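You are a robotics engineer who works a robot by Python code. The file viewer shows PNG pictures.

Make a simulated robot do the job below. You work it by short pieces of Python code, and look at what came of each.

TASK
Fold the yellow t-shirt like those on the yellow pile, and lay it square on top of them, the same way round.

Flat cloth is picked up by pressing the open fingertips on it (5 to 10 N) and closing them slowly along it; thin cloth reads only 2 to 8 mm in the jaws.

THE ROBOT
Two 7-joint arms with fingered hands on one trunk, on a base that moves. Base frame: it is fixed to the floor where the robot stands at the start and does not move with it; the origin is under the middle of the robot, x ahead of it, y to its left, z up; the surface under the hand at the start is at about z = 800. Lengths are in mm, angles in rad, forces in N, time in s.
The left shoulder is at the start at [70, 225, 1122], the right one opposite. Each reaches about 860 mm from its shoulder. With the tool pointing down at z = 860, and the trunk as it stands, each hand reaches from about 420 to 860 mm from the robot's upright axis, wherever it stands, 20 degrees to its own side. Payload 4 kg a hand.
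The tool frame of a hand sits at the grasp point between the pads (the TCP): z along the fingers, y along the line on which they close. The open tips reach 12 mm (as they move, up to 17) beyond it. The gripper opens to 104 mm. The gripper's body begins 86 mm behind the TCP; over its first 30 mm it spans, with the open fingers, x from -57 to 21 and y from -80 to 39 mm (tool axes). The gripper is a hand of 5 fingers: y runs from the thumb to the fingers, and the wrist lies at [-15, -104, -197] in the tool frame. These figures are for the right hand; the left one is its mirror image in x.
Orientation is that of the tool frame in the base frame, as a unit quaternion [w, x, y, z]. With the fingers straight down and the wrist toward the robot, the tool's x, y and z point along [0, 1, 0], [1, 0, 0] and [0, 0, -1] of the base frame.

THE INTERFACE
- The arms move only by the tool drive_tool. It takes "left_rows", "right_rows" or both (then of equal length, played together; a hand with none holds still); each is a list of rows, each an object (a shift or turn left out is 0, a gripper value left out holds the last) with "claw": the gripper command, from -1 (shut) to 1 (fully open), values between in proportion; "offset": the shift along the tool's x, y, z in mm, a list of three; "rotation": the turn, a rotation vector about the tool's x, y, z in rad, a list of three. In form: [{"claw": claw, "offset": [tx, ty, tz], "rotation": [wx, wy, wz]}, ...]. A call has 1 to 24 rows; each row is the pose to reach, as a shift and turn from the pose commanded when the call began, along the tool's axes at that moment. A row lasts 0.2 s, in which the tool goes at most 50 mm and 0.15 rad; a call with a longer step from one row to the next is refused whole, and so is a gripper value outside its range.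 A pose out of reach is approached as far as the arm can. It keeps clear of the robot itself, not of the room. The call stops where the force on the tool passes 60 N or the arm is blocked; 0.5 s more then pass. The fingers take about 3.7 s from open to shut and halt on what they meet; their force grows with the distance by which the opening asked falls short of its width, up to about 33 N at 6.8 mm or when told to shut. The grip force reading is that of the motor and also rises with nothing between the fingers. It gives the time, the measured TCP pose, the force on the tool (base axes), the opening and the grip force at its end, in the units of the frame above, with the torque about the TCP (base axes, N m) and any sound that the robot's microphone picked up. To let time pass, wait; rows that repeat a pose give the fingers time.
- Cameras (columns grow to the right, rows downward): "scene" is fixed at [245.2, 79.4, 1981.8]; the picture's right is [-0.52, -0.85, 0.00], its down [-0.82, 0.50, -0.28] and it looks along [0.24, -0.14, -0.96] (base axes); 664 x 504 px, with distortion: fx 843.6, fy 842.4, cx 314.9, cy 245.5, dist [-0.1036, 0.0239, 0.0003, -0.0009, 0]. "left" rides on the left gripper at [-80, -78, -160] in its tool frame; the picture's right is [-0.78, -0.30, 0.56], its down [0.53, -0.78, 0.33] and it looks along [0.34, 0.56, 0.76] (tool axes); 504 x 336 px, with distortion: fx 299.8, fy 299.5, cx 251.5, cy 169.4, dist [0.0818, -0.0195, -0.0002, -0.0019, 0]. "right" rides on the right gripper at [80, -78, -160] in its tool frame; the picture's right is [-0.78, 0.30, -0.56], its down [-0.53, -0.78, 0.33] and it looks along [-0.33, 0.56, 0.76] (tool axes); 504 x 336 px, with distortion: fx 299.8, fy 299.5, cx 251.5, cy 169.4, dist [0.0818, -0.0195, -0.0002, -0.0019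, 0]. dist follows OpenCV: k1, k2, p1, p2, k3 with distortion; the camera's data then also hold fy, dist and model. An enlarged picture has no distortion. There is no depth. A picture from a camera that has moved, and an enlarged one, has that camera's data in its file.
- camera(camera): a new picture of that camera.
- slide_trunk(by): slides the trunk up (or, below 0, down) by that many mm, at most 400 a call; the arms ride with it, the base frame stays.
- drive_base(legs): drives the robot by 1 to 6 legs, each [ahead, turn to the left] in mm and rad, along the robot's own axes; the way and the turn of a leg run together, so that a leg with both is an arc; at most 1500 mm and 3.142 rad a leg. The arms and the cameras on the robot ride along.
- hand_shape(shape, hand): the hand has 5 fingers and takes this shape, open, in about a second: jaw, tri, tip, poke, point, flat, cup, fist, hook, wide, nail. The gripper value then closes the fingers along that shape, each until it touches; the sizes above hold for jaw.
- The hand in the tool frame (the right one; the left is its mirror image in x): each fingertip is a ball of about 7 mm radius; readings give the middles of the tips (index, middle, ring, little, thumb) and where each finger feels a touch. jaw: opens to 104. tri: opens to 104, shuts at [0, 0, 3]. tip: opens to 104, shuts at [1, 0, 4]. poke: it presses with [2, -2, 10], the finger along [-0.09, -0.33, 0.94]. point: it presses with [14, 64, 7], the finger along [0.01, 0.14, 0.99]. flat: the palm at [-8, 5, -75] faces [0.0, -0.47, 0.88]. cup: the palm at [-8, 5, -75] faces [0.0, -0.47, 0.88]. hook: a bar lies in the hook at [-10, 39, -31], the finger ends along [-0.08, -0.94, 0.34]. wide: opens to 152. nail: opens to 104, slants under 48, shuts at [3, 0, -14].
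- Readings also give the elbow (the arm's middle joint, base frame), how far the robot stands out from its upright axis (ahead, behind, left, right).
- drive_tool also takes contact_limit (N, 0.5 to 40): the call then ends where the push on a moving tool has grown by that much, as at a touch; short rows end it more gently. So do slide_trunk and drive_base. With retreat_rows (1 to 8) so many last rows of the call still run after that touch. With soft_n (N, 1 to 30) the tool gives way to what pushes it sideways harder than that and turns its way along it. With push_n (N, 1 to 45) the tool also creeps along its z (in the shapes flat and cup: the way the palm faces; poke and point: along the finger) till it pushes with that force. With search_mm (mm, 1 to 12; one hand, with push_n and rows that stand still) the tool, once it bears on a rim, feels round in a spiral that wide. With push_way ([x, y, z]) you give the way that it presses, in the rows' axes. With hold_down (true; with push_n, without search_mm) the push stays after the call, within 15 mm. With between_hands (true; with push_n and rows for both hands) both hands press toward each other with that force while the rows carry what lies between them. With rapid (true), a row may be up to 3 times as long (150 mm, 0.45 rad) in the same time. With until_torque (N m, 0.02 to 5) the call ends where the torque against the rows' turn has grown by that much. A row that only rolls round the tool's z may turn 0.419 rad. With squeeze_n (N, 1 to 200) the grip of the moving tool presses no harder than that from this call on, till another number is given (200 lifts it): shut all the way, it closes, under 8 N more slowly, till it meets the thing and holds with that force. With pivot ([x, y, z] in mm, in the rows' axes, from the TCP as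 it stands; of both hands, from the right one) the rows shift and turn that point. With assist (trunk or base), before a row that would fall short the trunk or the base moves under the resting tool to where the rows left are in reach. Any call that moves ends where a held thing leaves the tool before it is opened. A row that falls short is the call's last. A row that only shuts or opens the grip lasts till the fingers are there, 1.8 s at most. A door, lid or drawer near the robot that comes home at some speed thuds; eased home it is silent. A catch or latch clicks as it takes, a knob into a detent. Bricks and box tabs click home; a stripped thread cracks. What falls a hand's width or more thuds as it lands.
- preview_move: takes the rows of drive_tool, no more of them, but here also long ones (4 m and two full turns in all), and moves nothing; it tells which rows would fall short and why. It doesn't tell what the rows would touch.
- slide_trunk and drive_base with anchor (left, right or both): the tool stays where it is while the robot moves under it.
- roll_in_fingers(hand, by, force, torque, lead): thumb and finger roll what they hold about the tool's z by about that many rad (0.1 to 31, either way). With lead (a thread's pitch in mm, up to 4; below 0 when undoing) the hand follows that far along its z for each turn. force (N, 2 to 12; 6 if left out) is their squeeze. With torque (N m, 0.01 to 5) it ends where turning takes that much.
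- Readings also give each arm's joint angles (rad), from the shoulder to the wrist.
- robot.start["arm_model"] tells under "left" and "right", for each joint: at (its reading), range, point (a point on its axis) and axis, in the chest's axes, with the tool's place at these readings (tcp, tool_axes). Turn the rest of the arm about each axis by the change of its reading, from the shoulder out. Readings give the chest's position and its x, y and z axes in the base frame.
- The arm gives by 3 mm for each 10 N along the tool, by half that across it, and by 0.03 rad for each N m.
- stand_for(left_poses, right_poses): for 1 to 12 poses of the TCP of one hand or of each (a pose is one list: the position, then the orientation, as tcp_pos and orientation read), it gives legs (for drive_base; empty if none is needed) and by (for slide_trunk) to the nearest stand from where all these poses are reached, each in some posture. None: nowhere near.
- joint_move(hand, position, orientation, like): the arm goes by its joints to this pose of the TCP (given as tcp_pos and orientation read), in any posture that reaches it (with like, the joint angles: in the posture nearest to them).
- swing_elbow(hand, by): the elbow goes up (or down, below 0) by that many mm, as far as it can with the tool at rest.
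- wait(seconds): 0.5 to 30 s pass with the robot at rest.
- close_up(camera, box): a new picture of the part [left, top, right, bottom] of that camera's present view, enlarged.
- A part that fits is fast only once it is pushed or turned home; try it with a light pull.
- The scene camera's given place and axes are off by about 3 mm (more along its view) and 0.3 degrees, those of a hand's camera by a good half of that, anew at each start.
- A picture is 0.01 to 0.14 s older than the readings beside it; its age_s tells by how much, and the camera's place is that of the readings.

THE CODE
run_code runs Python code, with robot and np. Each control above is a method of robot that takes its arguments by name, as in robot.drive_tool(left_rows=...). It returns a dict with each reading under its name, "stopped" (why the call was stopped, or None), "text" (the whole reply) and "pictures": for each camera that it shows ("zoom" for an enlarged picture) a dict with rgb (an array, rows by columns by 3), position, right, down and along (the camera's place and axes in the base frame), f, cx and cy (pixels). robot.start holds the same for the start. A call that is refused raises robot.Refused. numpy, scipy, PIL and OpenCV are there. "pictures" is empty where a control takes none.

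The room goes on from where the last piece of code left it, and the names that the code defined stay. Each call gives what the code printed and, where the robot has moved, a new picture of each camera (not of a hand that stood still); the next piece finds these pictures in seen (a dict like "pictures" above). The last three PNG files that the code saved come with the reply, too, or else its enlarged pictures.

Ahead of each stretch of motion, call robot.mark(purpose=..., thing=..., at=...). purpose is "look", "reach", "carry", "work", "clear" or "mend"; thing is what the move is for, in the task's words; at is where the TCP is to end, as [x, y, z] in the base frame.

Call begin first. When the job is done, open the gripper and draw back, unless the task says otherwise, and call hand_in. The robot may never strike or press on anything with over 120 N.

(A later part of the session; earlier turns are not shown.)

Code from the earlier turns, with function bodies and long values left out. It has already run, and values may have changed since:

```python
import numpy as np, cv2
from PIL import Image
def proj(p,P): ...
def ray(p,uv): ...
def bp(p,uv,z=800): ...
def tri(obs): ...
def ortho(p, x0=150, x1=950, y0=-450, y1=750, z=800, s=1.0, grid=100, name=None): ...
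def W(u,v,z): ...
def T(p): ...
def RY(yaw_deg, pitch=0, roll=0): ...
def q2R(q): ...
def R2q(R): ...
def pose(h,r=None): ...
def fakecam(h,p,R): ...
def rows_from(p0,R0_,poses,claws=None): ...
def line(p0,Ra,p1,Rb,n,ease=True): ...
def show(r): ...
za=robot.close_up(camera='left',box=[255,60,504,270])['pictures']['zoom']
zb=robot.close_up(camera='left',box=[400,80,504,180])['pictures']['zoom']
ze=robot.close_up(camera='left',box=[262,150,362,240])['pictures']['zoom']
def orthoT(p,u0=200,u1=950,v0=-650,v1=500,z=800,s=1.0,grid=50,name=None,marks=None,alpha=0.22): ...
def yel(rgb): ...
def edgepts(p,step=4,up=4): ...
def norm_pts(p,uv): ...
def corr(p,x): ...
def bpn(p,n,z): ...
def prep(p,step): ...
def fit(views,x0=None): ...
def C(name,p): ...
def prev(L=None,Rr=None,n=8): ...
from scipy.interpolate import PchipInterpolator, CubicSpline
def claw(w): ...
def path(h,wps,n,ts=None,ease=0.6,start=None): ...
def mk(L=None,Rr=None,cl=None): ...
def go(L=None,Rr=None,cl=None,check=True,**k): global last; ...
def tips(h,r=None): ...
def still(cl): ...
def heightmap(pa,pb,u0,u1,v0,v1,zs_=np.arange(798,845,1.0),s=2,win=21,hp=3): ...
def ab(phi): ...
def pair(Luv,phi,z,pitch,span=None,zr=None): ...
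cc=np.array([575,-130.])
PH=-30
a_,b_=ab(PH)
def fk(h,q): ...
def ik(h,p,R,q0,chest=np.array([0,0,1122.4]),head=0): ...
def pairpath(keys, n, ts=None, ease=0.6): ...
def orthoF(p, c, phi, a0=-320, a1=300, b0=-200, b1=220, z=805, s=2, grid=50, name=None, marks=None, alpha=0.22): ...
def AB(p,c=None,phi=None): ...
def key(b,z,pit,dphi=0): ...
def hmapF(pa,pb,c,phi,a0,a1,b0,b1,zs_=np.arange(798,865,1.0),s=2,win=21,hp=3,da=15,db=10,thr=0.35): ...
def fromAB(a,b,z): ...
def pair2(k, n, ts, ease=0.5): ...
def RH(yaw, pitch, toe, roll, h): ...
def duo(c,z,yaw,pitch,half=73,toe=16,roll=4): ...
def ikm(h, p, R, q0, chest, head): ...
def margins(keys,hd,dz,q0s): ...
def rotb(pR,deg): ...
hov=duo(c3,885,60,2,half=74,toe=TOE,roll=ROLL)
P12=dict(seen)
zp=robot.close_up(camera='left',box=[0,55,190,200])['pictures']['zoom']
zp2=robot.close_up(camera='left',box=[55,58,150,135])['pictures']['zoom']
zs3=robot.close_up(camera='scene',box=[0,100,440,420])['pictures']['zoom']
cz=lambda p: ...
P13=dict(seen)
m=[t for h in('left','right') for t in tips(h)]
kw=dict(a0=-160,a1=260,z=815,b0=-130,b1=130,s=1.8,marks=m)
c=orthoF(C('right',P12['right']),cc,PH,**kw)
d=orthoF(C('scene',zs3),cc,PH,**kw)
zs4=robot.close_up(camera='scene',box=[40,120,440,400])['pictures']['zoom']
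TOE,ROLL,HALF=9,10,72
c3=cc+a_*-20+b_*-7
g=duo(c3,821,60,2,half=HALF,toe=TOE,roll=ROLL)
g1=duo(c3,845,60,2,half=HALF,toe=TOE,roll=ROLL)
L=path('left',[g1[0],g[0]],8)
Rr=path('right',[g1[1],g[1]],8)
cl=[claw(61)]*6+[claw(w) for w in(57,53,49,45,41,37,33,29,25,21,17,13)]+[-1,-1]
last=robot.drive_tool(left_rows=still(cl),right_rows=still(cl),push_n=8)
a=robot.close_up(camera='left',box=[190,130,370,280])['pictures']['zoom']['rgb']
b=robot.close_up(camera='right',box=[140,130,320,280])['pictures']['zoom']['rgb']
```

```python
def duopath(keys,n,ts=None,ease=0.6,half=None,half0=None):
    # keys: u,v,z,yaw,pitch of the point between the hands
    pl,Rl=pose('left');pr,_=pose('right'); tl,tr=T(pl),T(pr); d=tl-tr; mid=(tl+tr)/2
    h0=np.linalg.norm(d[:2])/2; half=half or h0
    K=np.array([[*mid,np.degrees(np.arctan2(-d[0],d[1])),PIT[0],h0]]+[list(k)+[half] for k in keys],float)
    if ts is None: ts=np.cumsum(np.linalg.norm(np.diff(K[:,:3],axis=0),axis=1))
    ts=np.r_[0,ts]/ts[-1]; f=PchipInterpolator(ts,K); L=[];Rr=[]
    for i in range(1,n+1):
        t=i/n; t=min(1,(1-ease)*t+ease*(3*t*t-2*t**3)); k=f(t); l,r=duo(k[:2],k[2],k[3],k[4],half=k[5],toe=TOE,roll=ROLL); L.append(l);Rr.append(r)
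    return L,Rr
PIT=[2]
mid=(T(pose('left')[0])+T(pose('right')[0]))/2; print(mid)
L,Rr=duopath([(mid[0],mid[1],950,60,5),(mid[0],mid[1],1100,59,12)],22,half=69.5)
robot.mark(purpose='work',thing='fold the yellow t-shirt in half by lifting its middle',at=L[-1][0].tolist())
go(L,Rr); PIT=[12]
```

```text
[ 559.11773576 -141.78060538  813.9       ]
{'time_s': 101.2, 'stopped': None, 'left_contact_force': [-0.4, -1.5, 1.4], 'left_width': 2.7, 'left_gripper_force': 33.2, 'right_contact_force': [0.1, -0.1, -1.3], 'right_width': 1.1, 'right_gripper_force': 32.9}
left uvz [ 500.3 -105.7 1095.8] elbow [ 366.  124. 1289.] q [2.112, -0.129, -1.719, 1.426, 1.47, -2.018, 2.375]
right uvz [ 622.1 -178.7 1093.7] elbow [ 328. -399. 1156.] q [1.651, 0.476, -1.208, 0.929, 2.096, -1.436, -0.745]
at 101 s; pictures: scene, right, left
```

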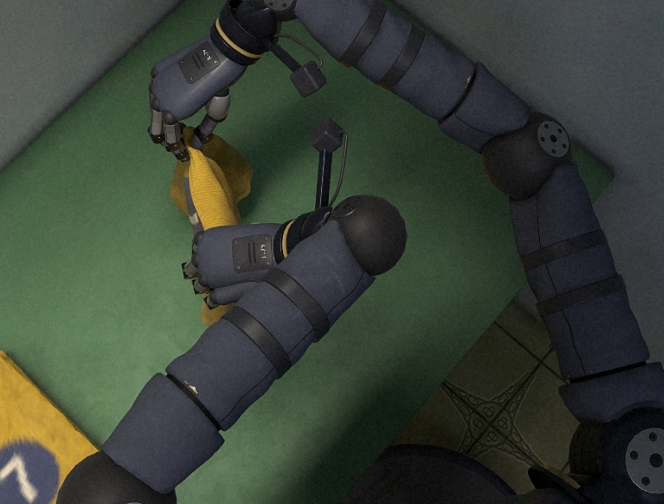

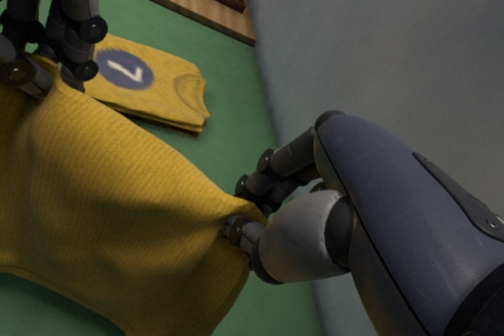

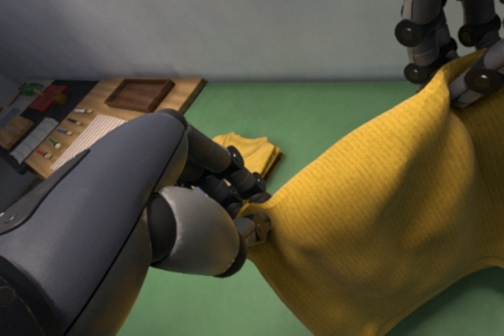

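```python
P14=dict(seen)
robot.close_up(camera='scene',box=[130,100,310,340])
robot.close_up(camera='left',box=[230,40,504,336])
robot.close_up(camera='right',box=[0,40,290,336])
print(last['left_fingertips'],last['right_fingertips'])
```

```text
[[-7.4, 12.1, 4.9], [11.9, 9.0, 3.7], [26.7, 3.2, -0.2], [42.3, 5.6, -11.6], [0.1, 0.4, -1.0]] [[6.9, 10.6, 5.1], [-9.9, 8.7, 4.2], [-26.5, 3.3, 0.6], [-42.7, 5.0, -12.3], [1.6, -3.9, 1.2]]
at 102 s; pictures: 151_zoom.png, 152_zoom.png, 153_zoom.png
```

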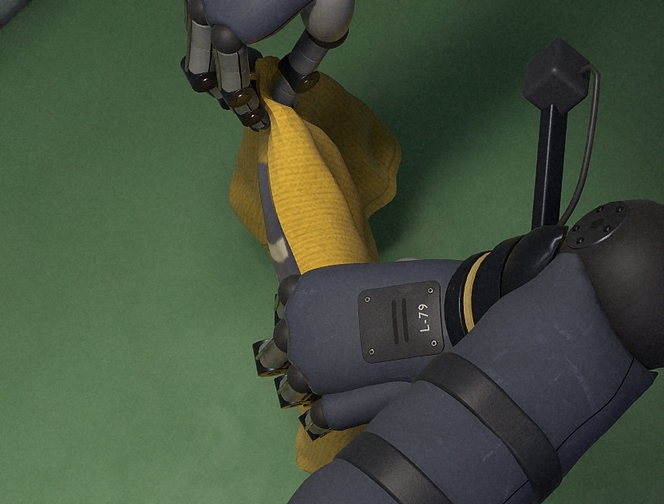

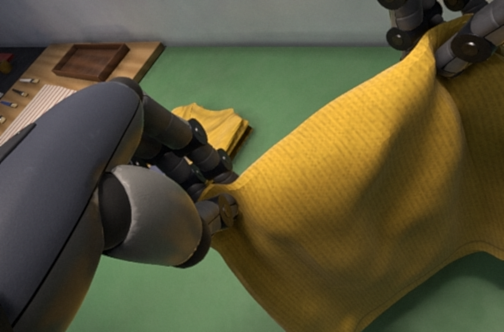

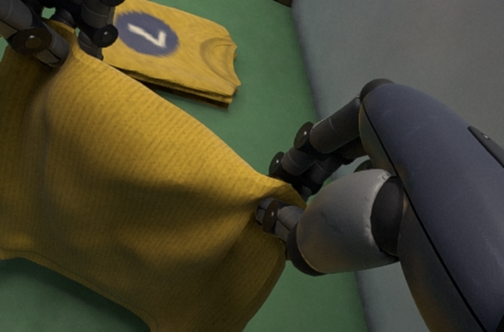

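```python
zs=robot.close_up(camera='scene',box=[130,100,310,340])['pictures']['zoom']
for nm,uv in dict(hemfar1=(400,150),hemfar2=(396,195),hemin=(365,222),hemfar0=(335,78),collar1=(230,200),collar2=(268,250),collar0=(240,130),near=(303,470)).items():
    print(nm,AB(bp(C('scene',zs),uv,865)).round())
print('hands',AB(pose('left')[0]).round(),AB(pose('right')[0]).round())
orthoF(C('scene',zs),cc,PH,a0=-200,a1=120,z=865,b0=-180,b1=200,name='a.png')
kw=dict(a0=-200,a1=120,z=865,b0=-180,b1=200,s=1.6)
Image.fromarray(np.hstack([orthoF(C('left',P14['left']),cc,PH,**kw),orthoF(C('right',P14['right']),cc,PH,**kw)])).save('b.png')
qs=[[1.9,0.8,-1.9,1.4,1.2,-0.6,0.4],[1.6,0.2,-1.2,1.0,0.8,-0.9,0.9]]
D=lambda c,z,p:duo(c,z,1.7,p,half=69.5,toe=TOE,roll=ROLL)
for hd in(24,28,32,36):
    keys=[D((805,272),1100,42),D((780,272),1070,42),D((620,267),950,45),D((503,262),860,50),D((455,262),875,48)]
    print(hd,*margins(keys,hd,0,qs),sep='  ')
```

```text
hemfar1 [-86. 104. 865.]
hemfar2 [-74.  74. 865.]
hemin [-49.  62. 865.]
hemfar0 [-58. 169. 865.]
collar1 [ 34. 104. 865.]
collar2 [ 19.  62. 865.]
collar0 [ 14. 151. 865.]
near [ 36. -88. 865.]
hands [ -16.  -77. 1096.] [ -19.   65. 1094.]
24  left e0 m0.90(j4) j4 0.93 | e0 m1.05(j3) j4 1.12 | e0 m0.68(j4) j4 1.84 | e0 m0.46(j4) j4 2.06 | e0 m0.30(j4) j4 2.22  right e0 m0.26(j2) j4 0.65 | e0 m0.34(j2) j4 0.87 | e0 m0.49(j2) j4 1.57 | e0 m0.33(j6) j4 1.74 | e0 m0.30(j6) j4 1.86
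28  left e0 m0.77(j4) j4 0.80 | e0 m0.98(j2) j4 1.02 | e0 m0.73(j4) j4 1.78 | e0 m0.50(j4) j4 2.02 | e0 m0.33(j4) j4 2.18  right e0 m0.39(j2) j4 0.82 | e0 m0.46(j2) j4 1.00 | e0 m0.59(j2) j4 1.64 | e0 m0.33(j6) j4 1.79 | e0 m0.30(j6) j4 1.90
32  left e0 m0.61(j4) j4 0.64 | e0 m0.84(j2) j4 0.90 | e0 m0.80(j4) j4 1.72 | e0 m0.54(j4) j4 1.97 | e0 m0.37(j4) j4 2.14  right e0 m0.52(j2) j4 0.96 | e0 m0.58(j2) j4 1.12 | e0 m0.57(j6) j4 1.71 | e0 m0.30(j6) j4 1.84 | e0 m0.30(j6) j4 1.95
36  left e0 m0.35(j4) j4 0.38 | e0 m0.69(j2) j4 0.75 | e0 m0.86(j4) j4 1.65 | e0 m0.59(j4) j4 1.92 | e0 m0.41(j4) j4 2.10  right e0 m0.65(j2) j4 1.07 | e0 m0.69(j2) j4 1.22 | e0 m0.53(j6) j4 1.78 | e0 m0.30(j6) j4 1.89 | e0 m0.30(j6) j4 2.00
at 102 s; pictures: a.png, b.png
```

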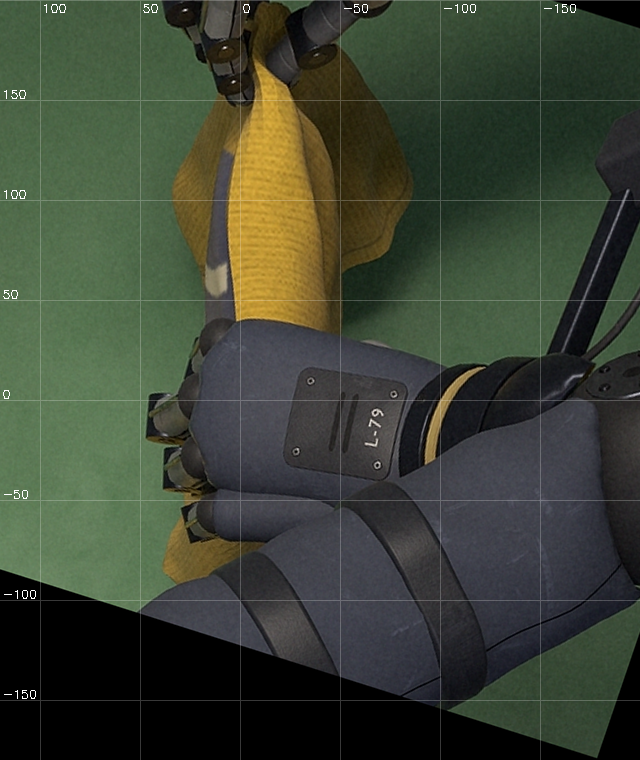

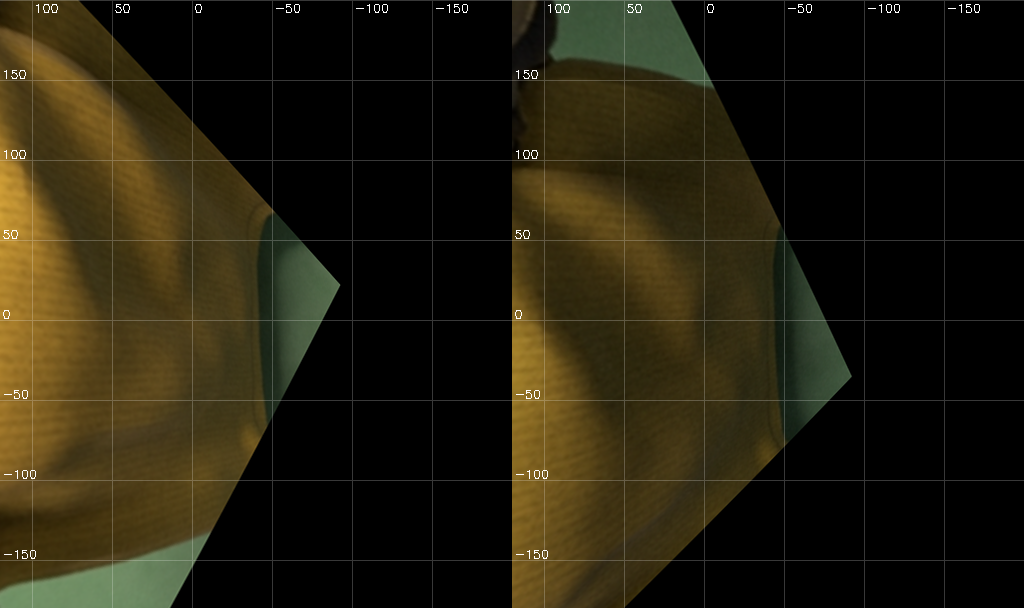

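```python
robot.mark(purpose='carry',thing='the folded yellow t-shirt to the yellow pile',at=W(795,340,1115).tolist())
last=robot.drive_base(legs=[[0,float(np.radians(18))]]); show(last); print(last['robot x, y, heading'])
mid=(T(pose('left')[0])+T(pose('right')[0]))/2; print(mid)
L,Rr=duopath([(655,165,1128,38,24),(795,271,1118,1.7,40)],24,ease=0.7)
print('min camera gap',min(np.linalg.norm(fakecam('left',*a)['position']-fakecam('right',*b)['position']) for a,b in zip(L,Rr)))
go(L,Rr); PIT=[40]
```

```text
{'time_s': 104.0, 'stopped': None, 'left_contact_force': [0.0, -1.1, 1.1], 'left_width': 2.7, 'left_gripper_force': 32.9, 'right_contact_force': [-0.2, 0.4, -0.7], 'right_width': 1.1, 'right_gripper_force': 33.0}
left uvz [ 509.1   54.6 1095.9] elbow [ 310.  231. 1289.] q [2.11, -0.129, -1.719, 1.424, 1.468, -2.018, 2.374]
right uvz [ 647.1   22.6 1093.7] elbow [ 435. -277. 1156.] q [1.651, 0.476, -1.206, 0.929, 2.094, -1.438, -0.745]
[1.0, -0.4, 0.487]
[ 578.11788469   38.59357332 1094.8       ]
min camera gap 64.37879268099529
{'time_s': 109.6, 'stopped': None, 'left_contact_force': [-1.1, -2.1, 1.0], 'left_width': 2.0, 'left_gripper_force': 33.4, 'right_contact_force': [1.0, -0.9, -0.2], 'right_width': 0.3, 'right_gripper_force': 33.3}
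left uvz [ 793.2  342.  1118.2] elbow [ 286.  429. 1173.] q [1.74, 0.487, -1.665, 0.85, 1.859, -0.321, -0.133]
right uvz [ 797.4  200.5 1117.8] elbow [ 431. -128. 1175.] q [1.724, 0.023, -1.597, 0.866, 0.531, -0.84, 1.272]
at 110 s; pictures: scene, right, left
```

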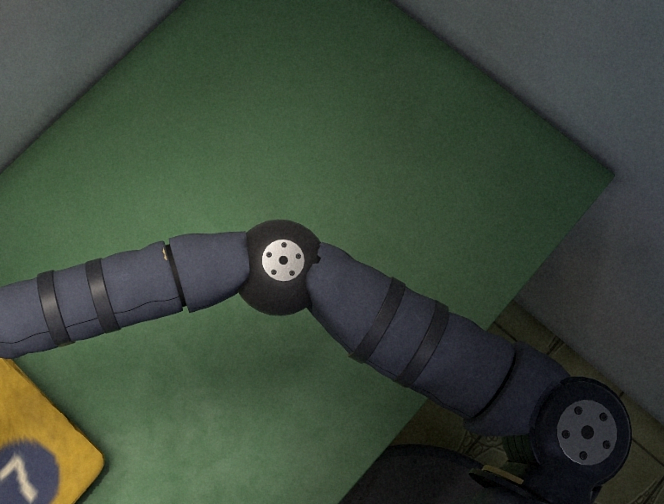

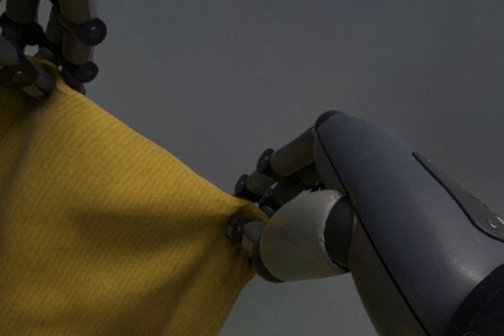

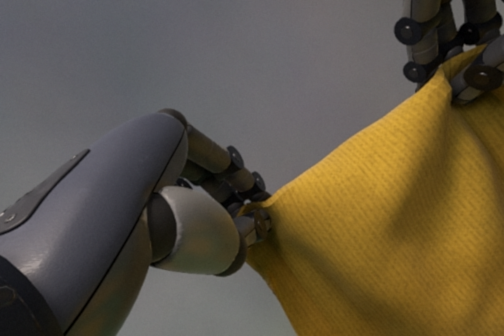

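```python
L,Rr=duopath([(786,271,1056,1.7,40),(700,268,1028,1.7,41),(590,264,932,1.7,44),(522,262,872,1.7,47)],24,ease=0.4,half=70)
robot.mark(purpose='carry',thing='lay the folded yellow t-shirt on the yellow pile',at=L[-1][0].tolist())
go(L,Rr); PIT=[47]
zs=robot.close_up(camera='scene',box=[0,300,220,504])['pictures']['zoom']
```

```text
{'time_s': 115.6, 'stopped': None, 'left_contact_force': [0.5, -0.7, 3.2], 'left_width': 2.0, 'left_gripper_force': 32.9, 'right_contact_force': [1.4, -0.4, -0.3], 'right_width': 0.1, 'right_gripper_force': 33.0}
left uvz [518.8 333.2 873.1] elbow [ 107.  553. 1103.] q [1.503, 1.157, -2.142, 2.002, 2.213, 0.66, -0.778]
right uvz [522.5 191.  873. ] elbow [ 428. -152. 1038.] q [1.328, 0.091, -1.948, 1.803, -0.171, -1.702, 1.915]
at 116 s; pictures: scene, right, left, 161_zoom.png
```

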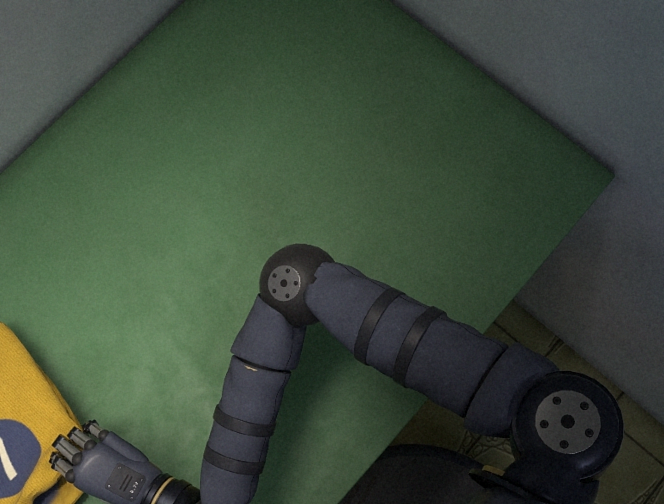

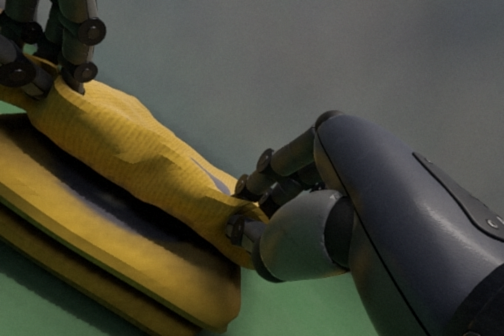

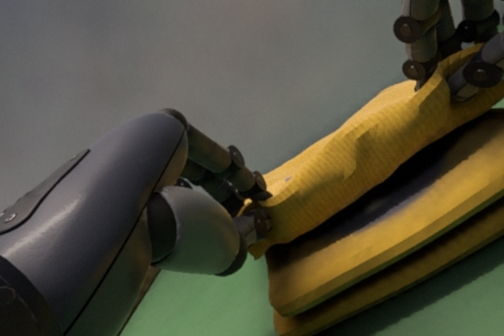

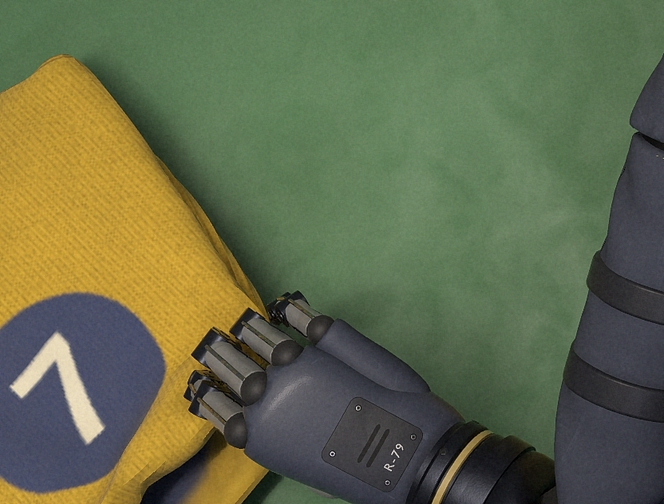

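```python
P15=dict(seen)
PILE=[(484,175),(495,165),(711,165),(716,200),(732,217),(717,268),(727,322),(712,340),(700,366),(495,355),(486,348)]
a=orthoT(C('scene',zs),440,790,110,340,z=855,s=2.4,marks=[PILE])
b=orthoT(C('scene',P14['scene']),440,790,110,340,z=830,s=2.4,marks=[PILE])
Image.fromarray(np.hstack([a,b])).save('a.png')
zl=robot.close_up(camera='left',box=[230,40,504,336])['pictures']['zoom'];zr=robot.close_up(camera='right',box=[0,40,290,336])['pictures']['zoom']
Image.fromarray(np.hstack([zl['rgb'],zr['rgb']])).resize((1512,504)).save('b.png')
print(tips('left').round(),tips('right').round())
```

```text
[[530. 324. 879.]
 [530. 343. 878.]
 [526. 359. 875.]
 [522. 376. 885.]
 [519. 332. 873.]] [[532. 200. 878.]
 [534. 183. 877.]
 [532. 165. 873.]
 [528. 149. 884.]
 [520. 193. 870.]]
at 116 s; pictures: a.png, b.png
```

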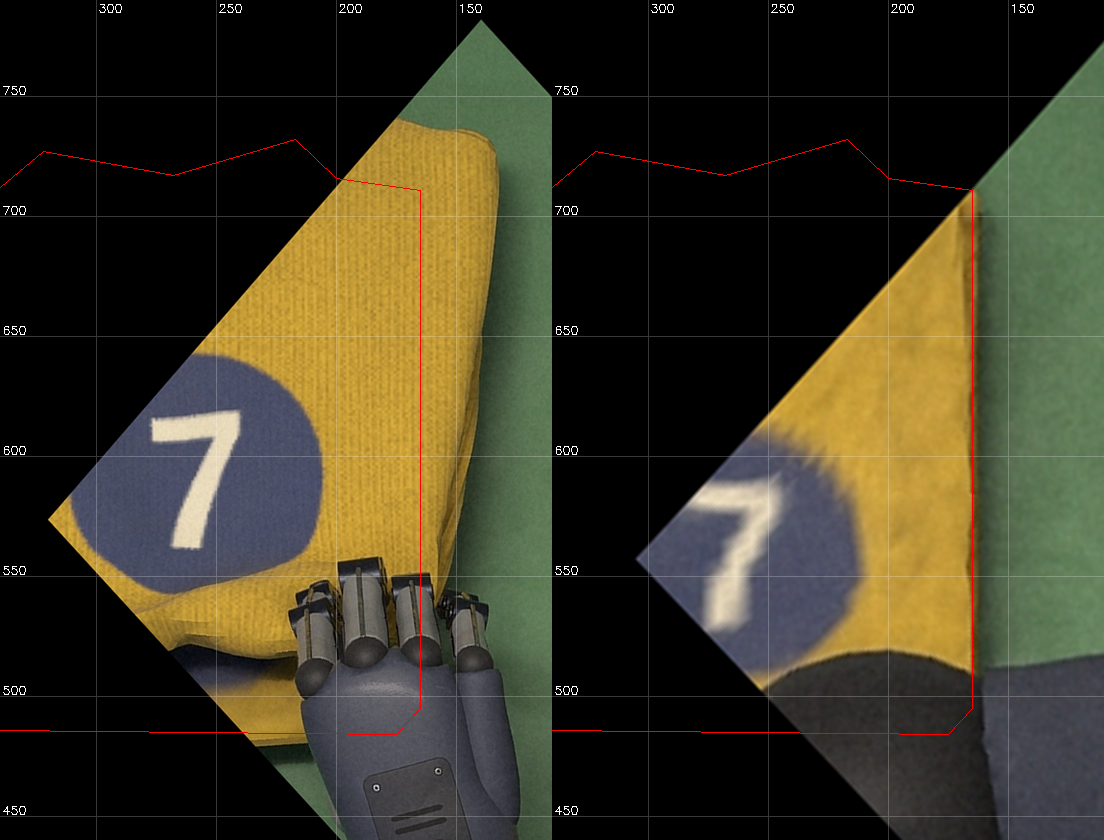

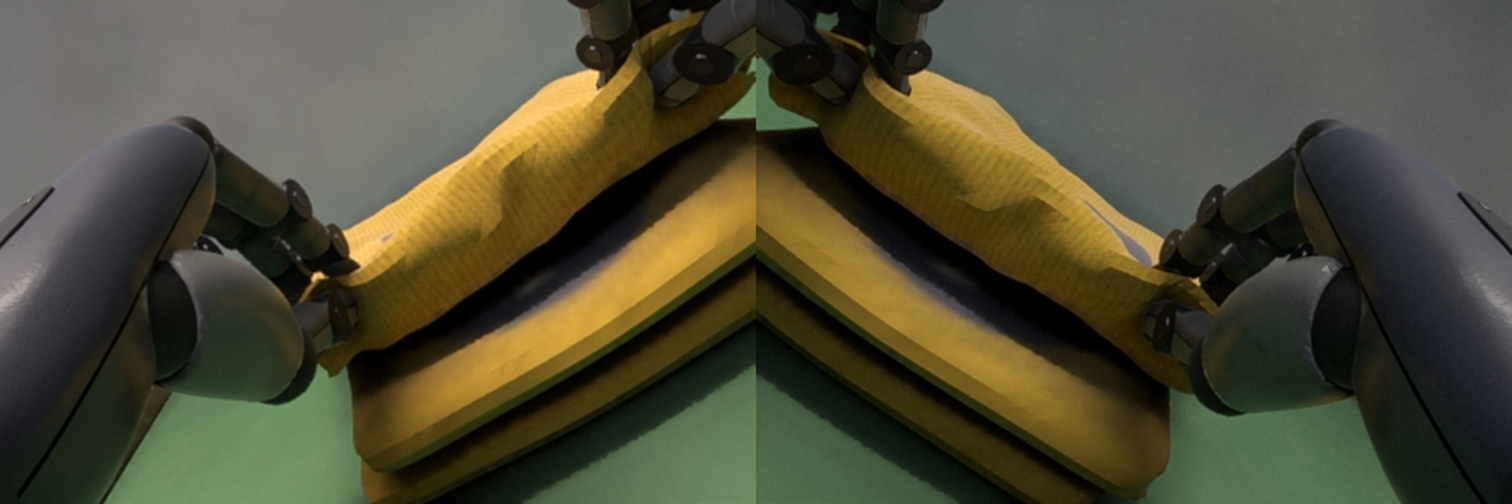

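```python
mid=(T(pose('left')[0])+T(pose('right')[0]))/2
for pit in(10,15,20,25):
    d=duo(mid[:2]-[4,0],876,1.7,pit,half=71,toe=TOE,roll=ROLL)
    print(pit,[proj(fakecam(h,*d[i]),np.array([W(735,133,850),W(765,265,850),W(735,395,850),W(620,390,850),W(620,140,850)])).round().tolist() for i,h in enumerate(('left','right'))])
L,Rr=duopath([(mid[0]-4,mid[1],876,1.7,15)],7,half=71)
robot.mark(purpose='look',thing='the folded yellow t-shirt on the pile',at=L[-1][0].tolist())
go(L,Rr); PIT=[15]
```

```text
10 [[[350.0, -15.0], [245.0, 52.0], [167.0, 126.0], [187.0, 185.0], [419.0, 18.0]], [[342.0, 135.0], [265.0, 58.0], [165.0, -9.0], [91.0, 18.0], [317.0, 192.0]]]
15 [[[356.0, 2.0], [254.0, 67.0], [178.0, 137.0], [193.0, 192.0], [422.0, 28.0]], [[332.0, 145.0], [256.0, 72.0], [159.0, 8.0], [88.0, 28.0], [311.0, 198.0]]]
20 [[[362.0, 17.0], [263.0, 81.0], [188.0, 148.0], [199.0, 198.0], [426.0, 38.0]], [[322.0, 156.0], [247.0, 86.0], [152.0, 23.0], [84.0, 38.0], [305.0, 204.0]]]
25 [[[368.0, 32.0], [272.0, 94.0], [198.0, 158.0], [205.0, 205.0], [430.0, 47.0]], [[312.0, 166.0], [238.0, 99.0], [146.0, 38.0], [80.0, 48.0], [299.0, 211.0]]]
left hand would fall short: row 6, 7 (row 6: joint 3, 5 at its end (1 is at the shoulder); short by 3.0 mm and 0.122 rad; another posture of the arm reaches the last pose; with assist the robot looks for a place from which the rows are in reach)
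left fingertips at the last pose, as now bent (base frame): [[414.0, 459.0, 876.0], [408.0, 476.0, 874.0], [399.0, 492.0, 874.0], [396.0, 508.0, 884.0], [401.0, 464.0, 877.0]]
right fingertips at the last pose, as now bent (base frame): [[452.0, 342.0, 875.0], [458.0, 324.0, 873.0], [459.0, 308.0, 872.0], [466.0, 292.0, 883.0], [441.0, 330.0, 874.0]]
Traceback (most recent call last):
  File "code53", line 8, in <module>
    go(L,Rr); PIT=[15]
    ~~^^^^^^
  File "code11", line 28, in go
    if 'every row is in reach' not in pv['text']: print(pv['text']); raise RuntimeError('not in reach')
                                                                     ^^^^^^^^^^^^^^^^^^^^^^^^^^^^^^^^^^
RuntimeError: not in reach
at 116 s; pictures: scene
```

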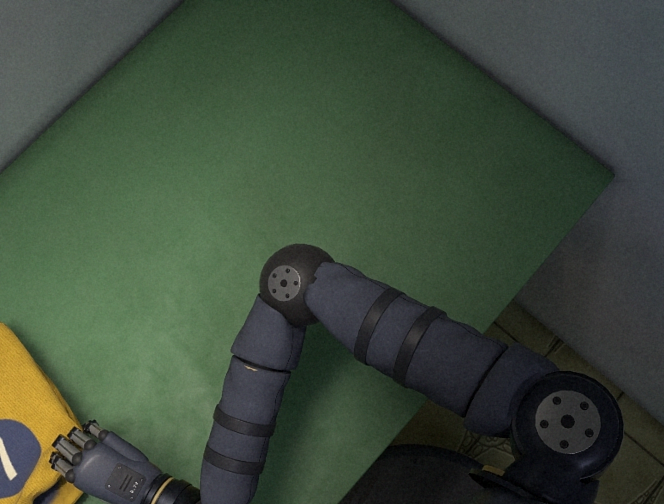

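```python
L,Rr=duopath([(mid[0]-4,mid[1],876,1.7,25)],6,half=71)
robot.mark(purpose='look',thing='the folded yellow t-shirt on the pile',at=L[-1][0].tolist())
go(L,Rr); PIT=[25]
zl=robot.close_up(camera='left',box=[200,0,504,230])['pictures']['zoom'];zr=robot.close_up(camera='right',box=[30,0,334,230])['pictures']['zoom']
Image.fromarray(np.hstack([zl['rgb'],zr['rgb']])).resize((1512,504)).save('b.png')
kw=dict(u0=460,u1=820,v0=100,v1=440,z=850,s=2,marks=[PILE])
Image.fromarray(np.hstack([orthoT(C('right',zr),**kw),orthoT(C('left',zl),**kw)])).save('a.png')
```

```text
{'time_s': 117.8, 'stopped': None, 'left_contact_force': [0.8, -0.3, 1.7], 'left_width': 2.0, 'left_gripper_force': 33.1, 'right_contact_force': [1.5, -0.6, -1.0], 'right_width': 0.1, 'right_gripper_force': 33.6}
left uvz [515.1 333.7 874.9] elbow [ 138.  538. 1190.] q [2.019, 1.007, -2.55, 2.009, 2.869, 0.408, -0.974]
right uvz [519.7 191.4 875.6] elbow [ 435. -175. 1051.] q [1.356, 0.164, -1.723, 1.833, 0.232, -1.548, 1.805]
at 118 s; pictures: scene, right, left, b.png, a.png
```

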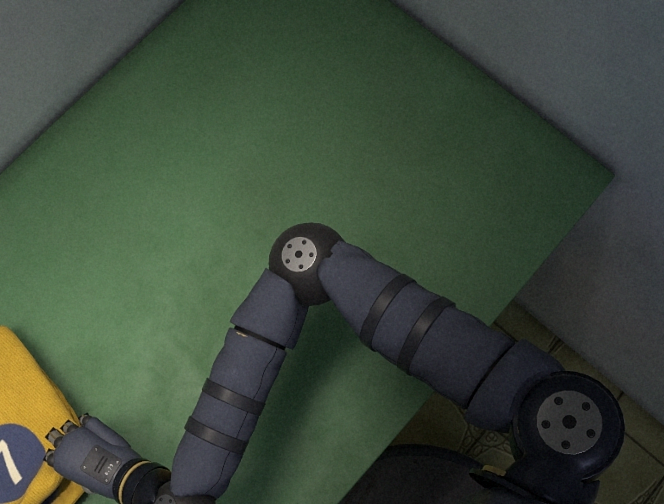

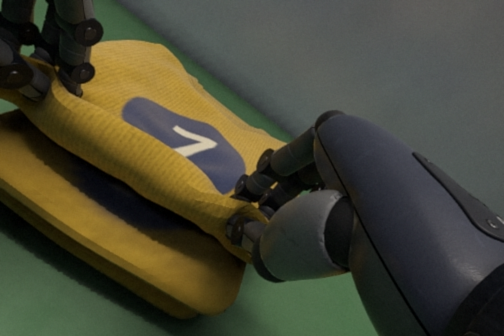

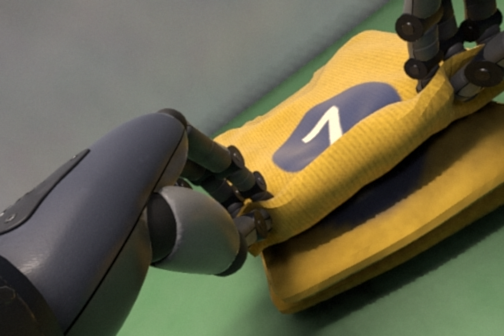

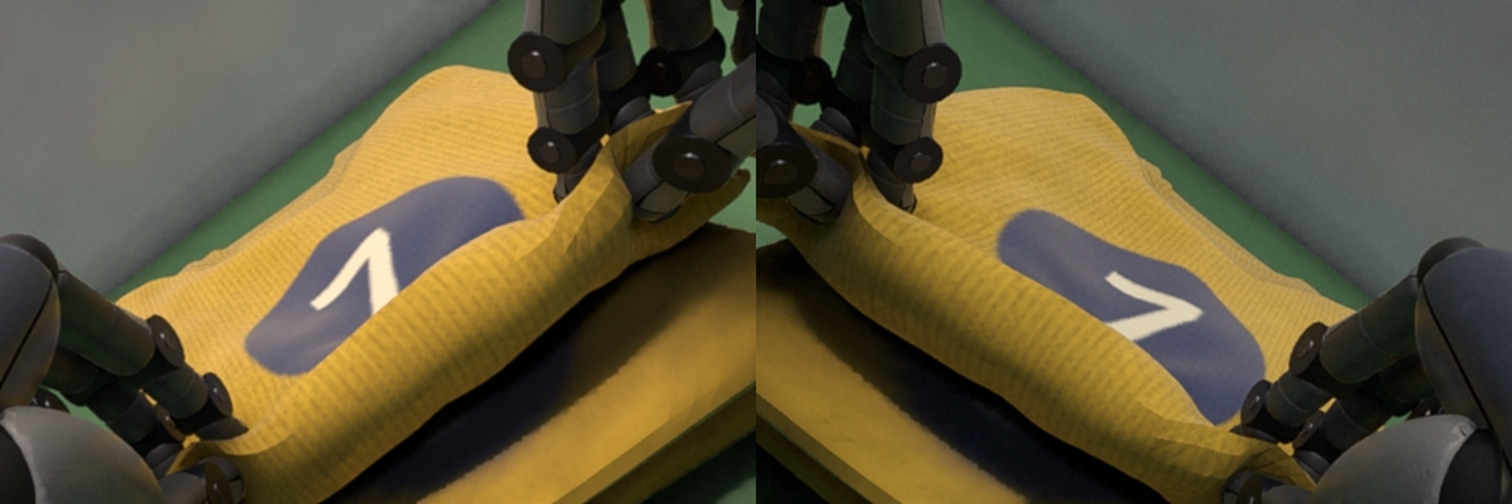

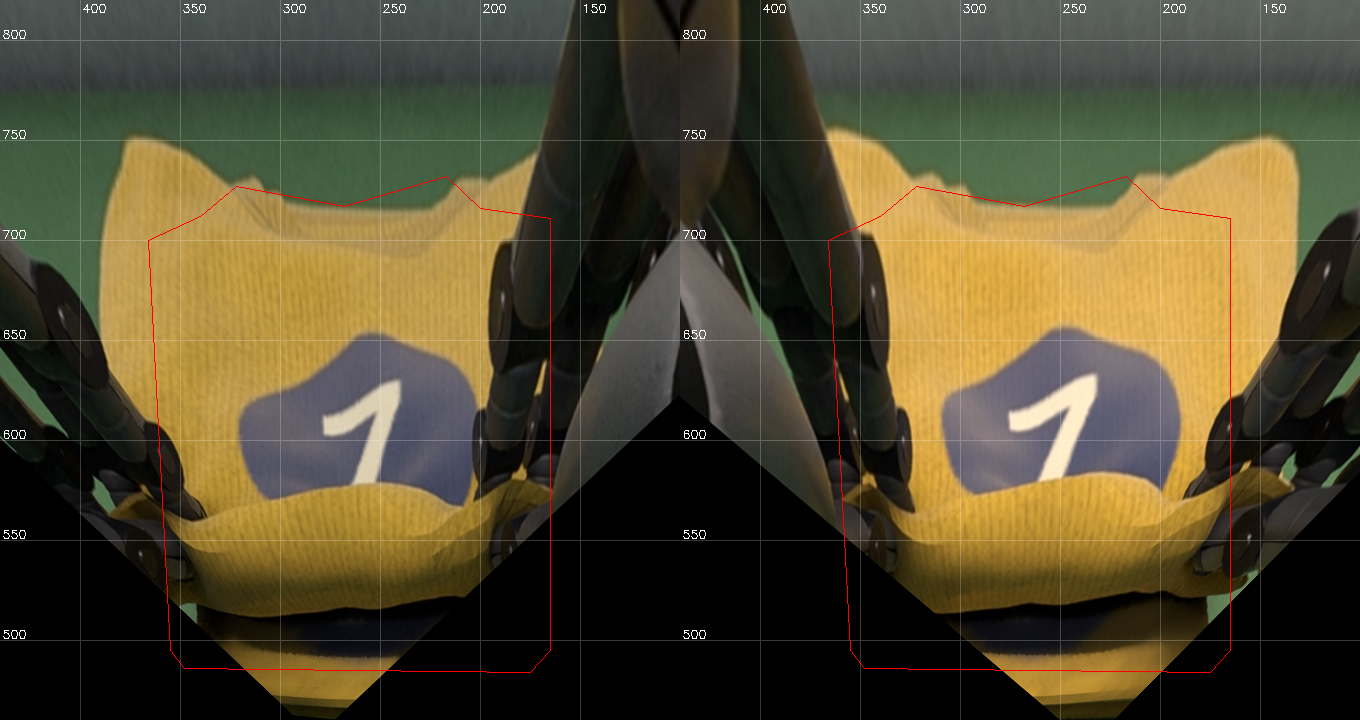

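```python
P16=dict(seen)
zs=robot.close_up(camera='scene',box=[0,310,130,504])['pictures']['zoom']
zs2=robot.close_up(camera='scene',box=[0,315,110,430])['pictures']['zoom']
zl2=robot.close_up(camera='left',box=[210,10,420,190])['pictures']['zoom'];zr2=robot.close_up(camera='right',box=[80,20,300,200])['pictures']['zoom']
# frame: a = v, b = u
hmapF(C('left',zl2),C('right',zr2),np.array([0,0.]),0,130,400,550,760,zs_=np.arange(820,890,1.0),da=15,db=15,thr=0.3)
hmapF(C('left',zl2),C('scene',zs),np.array([0,0.]),0,130,300,550,760,zs_=np.arange(820,890,1.0),da=15,db=15,thr=0.3)
Image.fromarray(np.hstack([zs['rgb'],zs2['rgb']])).save('a.png')
Image.fromarray(np.hstack([zl2['rgb'],zr2['rgb']])).resize((1512,504)).save('b.png')
```

```text
a      395  380  365  350  335  320  305  290  275  260  245  230  215  200  185  170  155  140
  755   57    .   84   59   60   24   23   23   21   39   38   39   43   45   44   65   80    .
  740    .    .   86    .   22   20   50   20   45   44   44   45   46   51   49    .    .   76
  725   43    .   89   64   63   57   53   49   51   50   50   49   48   55   53   81   85   82
  710    .   88   66   68   67   63   27   57   56   55   55   53   51   57   58    .   87   58
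  695   52   88   70   71   71   60   60   58   60   60   60   55   53   60    .    .   88   61
  680   56   57    .   75   74   59   47   63   63   63   65   63   74   61    .    .   65   63
  665   59   82   62   79   80   66   64   64   68   68   71   59   80    .    .    .   68   20
  650   60   86   66   83   24   65   38   42   50   55   74   60   84    .    .    .    .   28
  635   61   54   89   87   87    .   46   45   51   56   63   62   68    .    .    .    .   84
  620    .   58    .    .    .    .   54   51   54   54   68   68   65    .    .   80    .   88
  605   79   81   63   88    .    .   62   56   56   55   71   69   69   66    .   83    .    .
  590   83   85   66   61    .   42   67   34   35   57   60   64   70   69    .   73   79   85
  575   87   89    .   64    .   71   70   45   55   56   60   67    .    .    .    .   79   89
  560    .    .    .    .    .    .   72   71   64   55   37    .    .    .   63    .    .    .
a      295  280  265  250  235  220  205  190  175  160  145
  755    .    .    .    .    .    .   32   52   62   85   84
  740    .    .    .    .    .   50   34    .   65   58   77
  725    .    .    .    .   52   51   50    .    .   58   68
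  710    .    .    .   20   56   53   55    .    .   60   52
  695    .    .   22   63    .   56    .    .    .   60   51
  680    .   26   26   42    .    .   61    .   35    .   52
  665    .   30   42   69   59   60   61   49   65    .   48
  650   36   46   28   63   60   60   62   63   66    .   49
  635    .   55   28   63   62   62   73   63   67    .   82
  620   56   55   22   62   62   64   80   64    .    .   84
  605   58   55   56   61   64   66   67   64    .    .   85
  590    .   55   55   58   64   67   68    .    .   33   20
  575    .    .   60   62   73    .   68   57   25    .    .
  560    .    .   70   72   80    .   67   83    .    .    .
at 118 s; pictures: a.png, b.png
```

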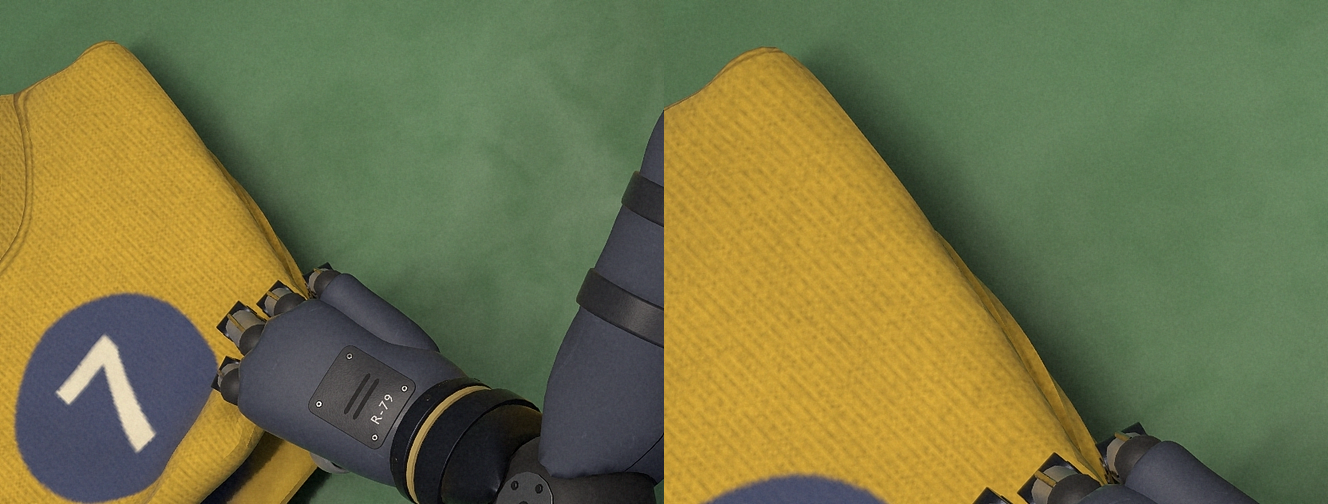

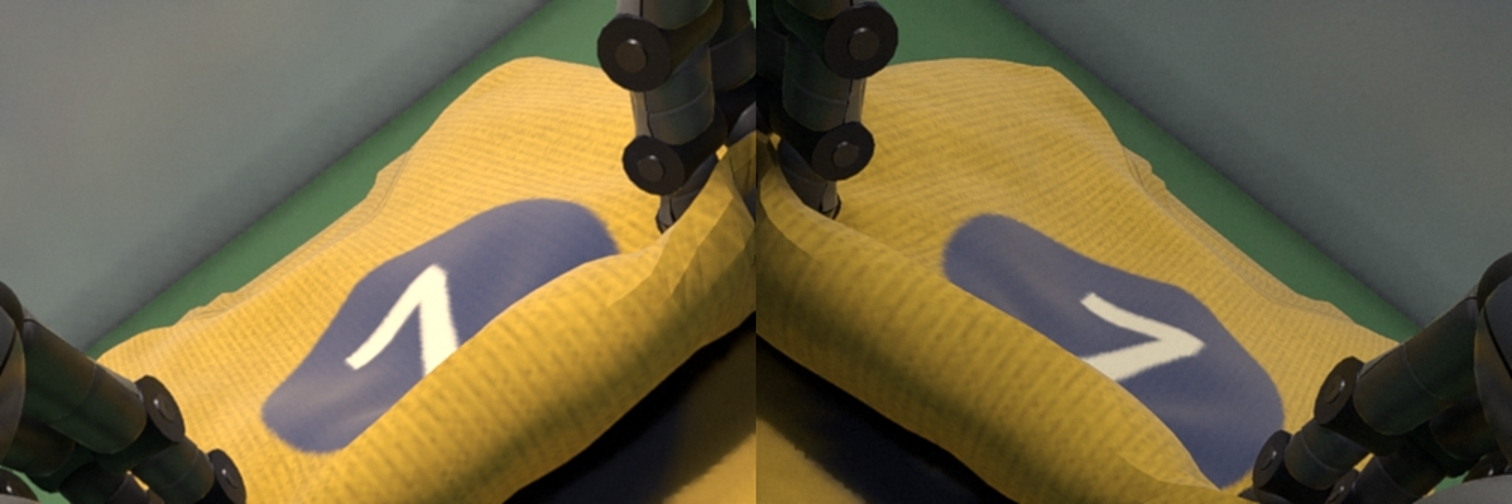

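```python
L,Rr=duopath([(504,262,864,1.7,50)],7,half=71)
robot.mark(purpose='mend',thing='the folded yellow t-shirt: regrip its fold nearer the middle',at=W(528,220,862).tolist())
go(L+[L[-1]],Rr+[Rr[-1]],{'left':None,'right':[None]*7+[claw(38)]}); PIT=[50]
ROLL2=19
Rr=path('right',[(W(508,214,861),RH(1.7,50,TOE,ROLL2-2,'right')),(W(529,220,861),RH(1.7,50,TOE,ROLL2,'right'))],7)
print('gap',min(np.linalg.norm(fakecam('left',*pose('left'))['position']-fakecam('right',*b)['position']) for b in Rr))
go(None,Rr); print(tips('right').round())
zl=robot.close_up(camera='left',box=[230,20,504,336])['pictures']['zoom'];zr=robot.close_up(camera='right',box=[0,20,300,336])['pictures']['zoom']
Image.fromarray(np.hstack([zl['rgb'],zr['rgb']])).resize((1512,504)).save('b.png')
```

```text
{'time_s': 120.7, 'stopped': None, 'left_contact_force': [2.1, -0.8, 3.1], 'left_width': 2.0, 'left_gripper_force': 32.9, 'right_contact_force': [0.8, 0.4, 3.3], 'right_width': 39.3, 'right_gripper_force': 0.0}
left uvz [500.7 332.6 865.4] elbow [  96.  556. 1094.] q [1.422, 1.187, -2.122, 2.028, 2.115, 0.731, -0.759]
right uvz [504.9 191.2 866.4] elbow [ 423. -144. 1024.] q [1.283, 0.063, -1.977, 1.805, -0.255, -1.768, 1.913]
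gap 60.080223768188425
{'time_s': 122.8, 'stopped': None, 'left_contact_force': [1.1, -0.7, 2.3], 'left_width': 2.0, 'left_gripper_force': 33.2, 'right_contact_force': [-2.6, -1.1, 7.2], 'right_width': 37.9, 'right_gripper_force': 0.1}
left uvz [500.4 331.7 865.7] elbow [  97.  555. 1094.] q [1.421, 1.185, -2.122, 2.028, 2.117, 0.733, -0.761]
right uvz [526.8 220.3 863.7] elbow [ 421. -161. 1010.] q [1.236, 0.112, -1.913, 1.721, -0.358, -1.524, 1.972]
[[543. 232. 882.]
 [550. 215. 880.]
 [554. 199. 881.]
 [551. 182. 889.]
 [512. 220. 842.]]
at 123 s; pictures: scene, right, left, b.png
```

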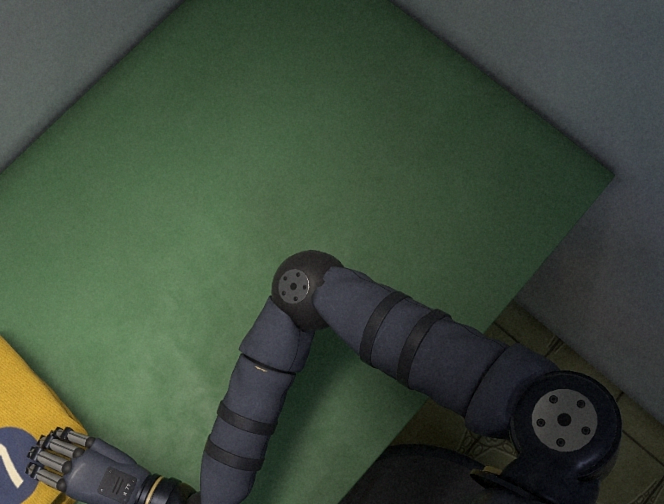

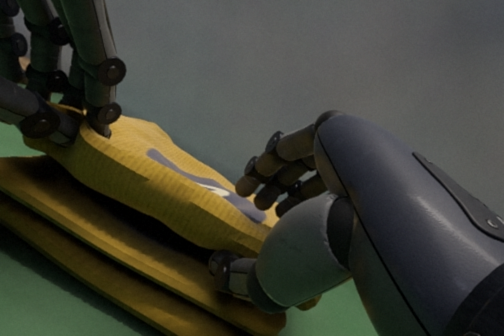

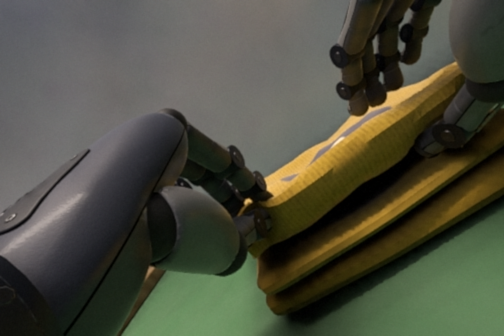

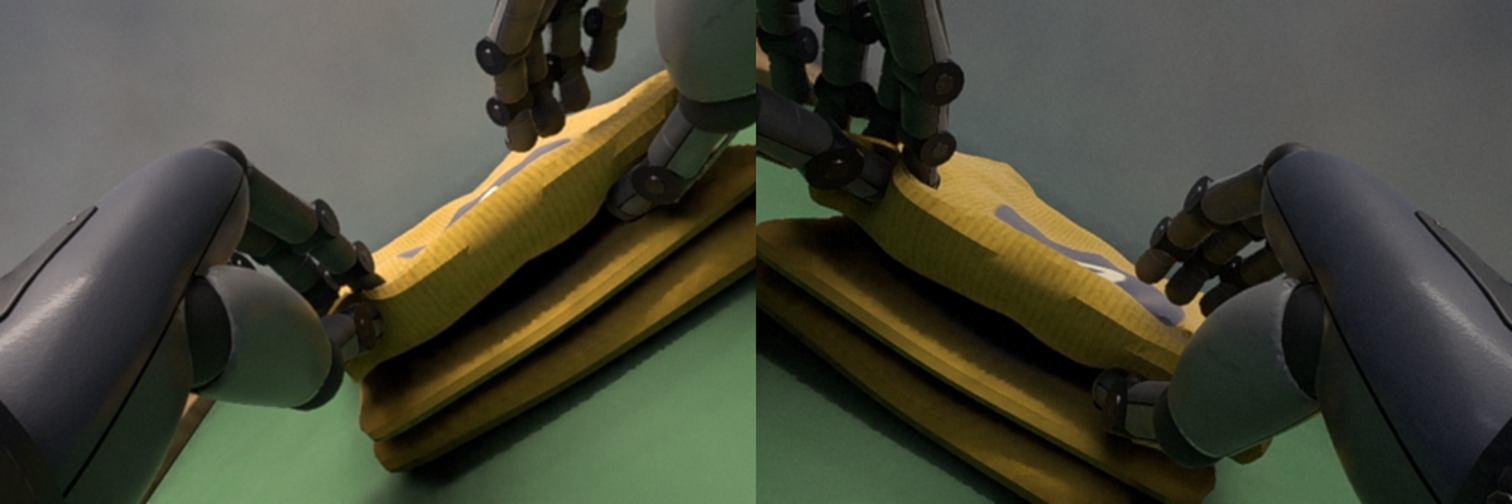

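```python
pr,Rr_=pose('right')
robot.mark(purpose='mend',thing='the folded yellow t-shirt: regrip its fold nearer the middle',at=W(527,309,866).tolist())
go(None,[(pr+W(0,0,3),Rr_),(pr+W(0,0,5),Rr_),(pr+W(0,0,5),Rr_)],[claw(33),claw(28),-1])
print(last['right_fingertips'])
zl=robot.close_up(camera='left',box=[300,0,504,180])['pictures']['zoom'];zr=robot.close_up(camera='right',box=[140,140,340,320])['pictures']['zoom']
Image.fromarray(np.hstack([zl['rgb'],zr['rgb']])).resize((1512,504)).save('b.png')
```

```text
{'time_s': 124.5, 'stopped': None, 'left_contact_force': [1.1, -1.2, 2.2], 'left_width': 2.0, 'left_gripper_force': 33.1, 'right_contact_force': [0.3, 0.2, -0.5], 'right_width': 15.8, 'right_gripper_force': 32.9}
left uvz [501.4 332.2 865.2] elbow [  97.  555. 1094.] q [1.422, 1.185, -2.122, 2.028, 2.117, 0.731, -0.761]
right uvz [530.3 219.5 864.1] elbow [ 421. -163. 1011.] q [1.237, 0.115, -1.911, 1.721, -0.356, -1.522, 1.967]
[[5.6, 14.3, 2.8], [-11.1, 14.1, 2.6], [-27.9, 12.4, 0.7], [-42.7, 15.3, -12.0], [2.5, -3.4, -2.4]]
at 125 s; pictures: scene, right, b.png
```

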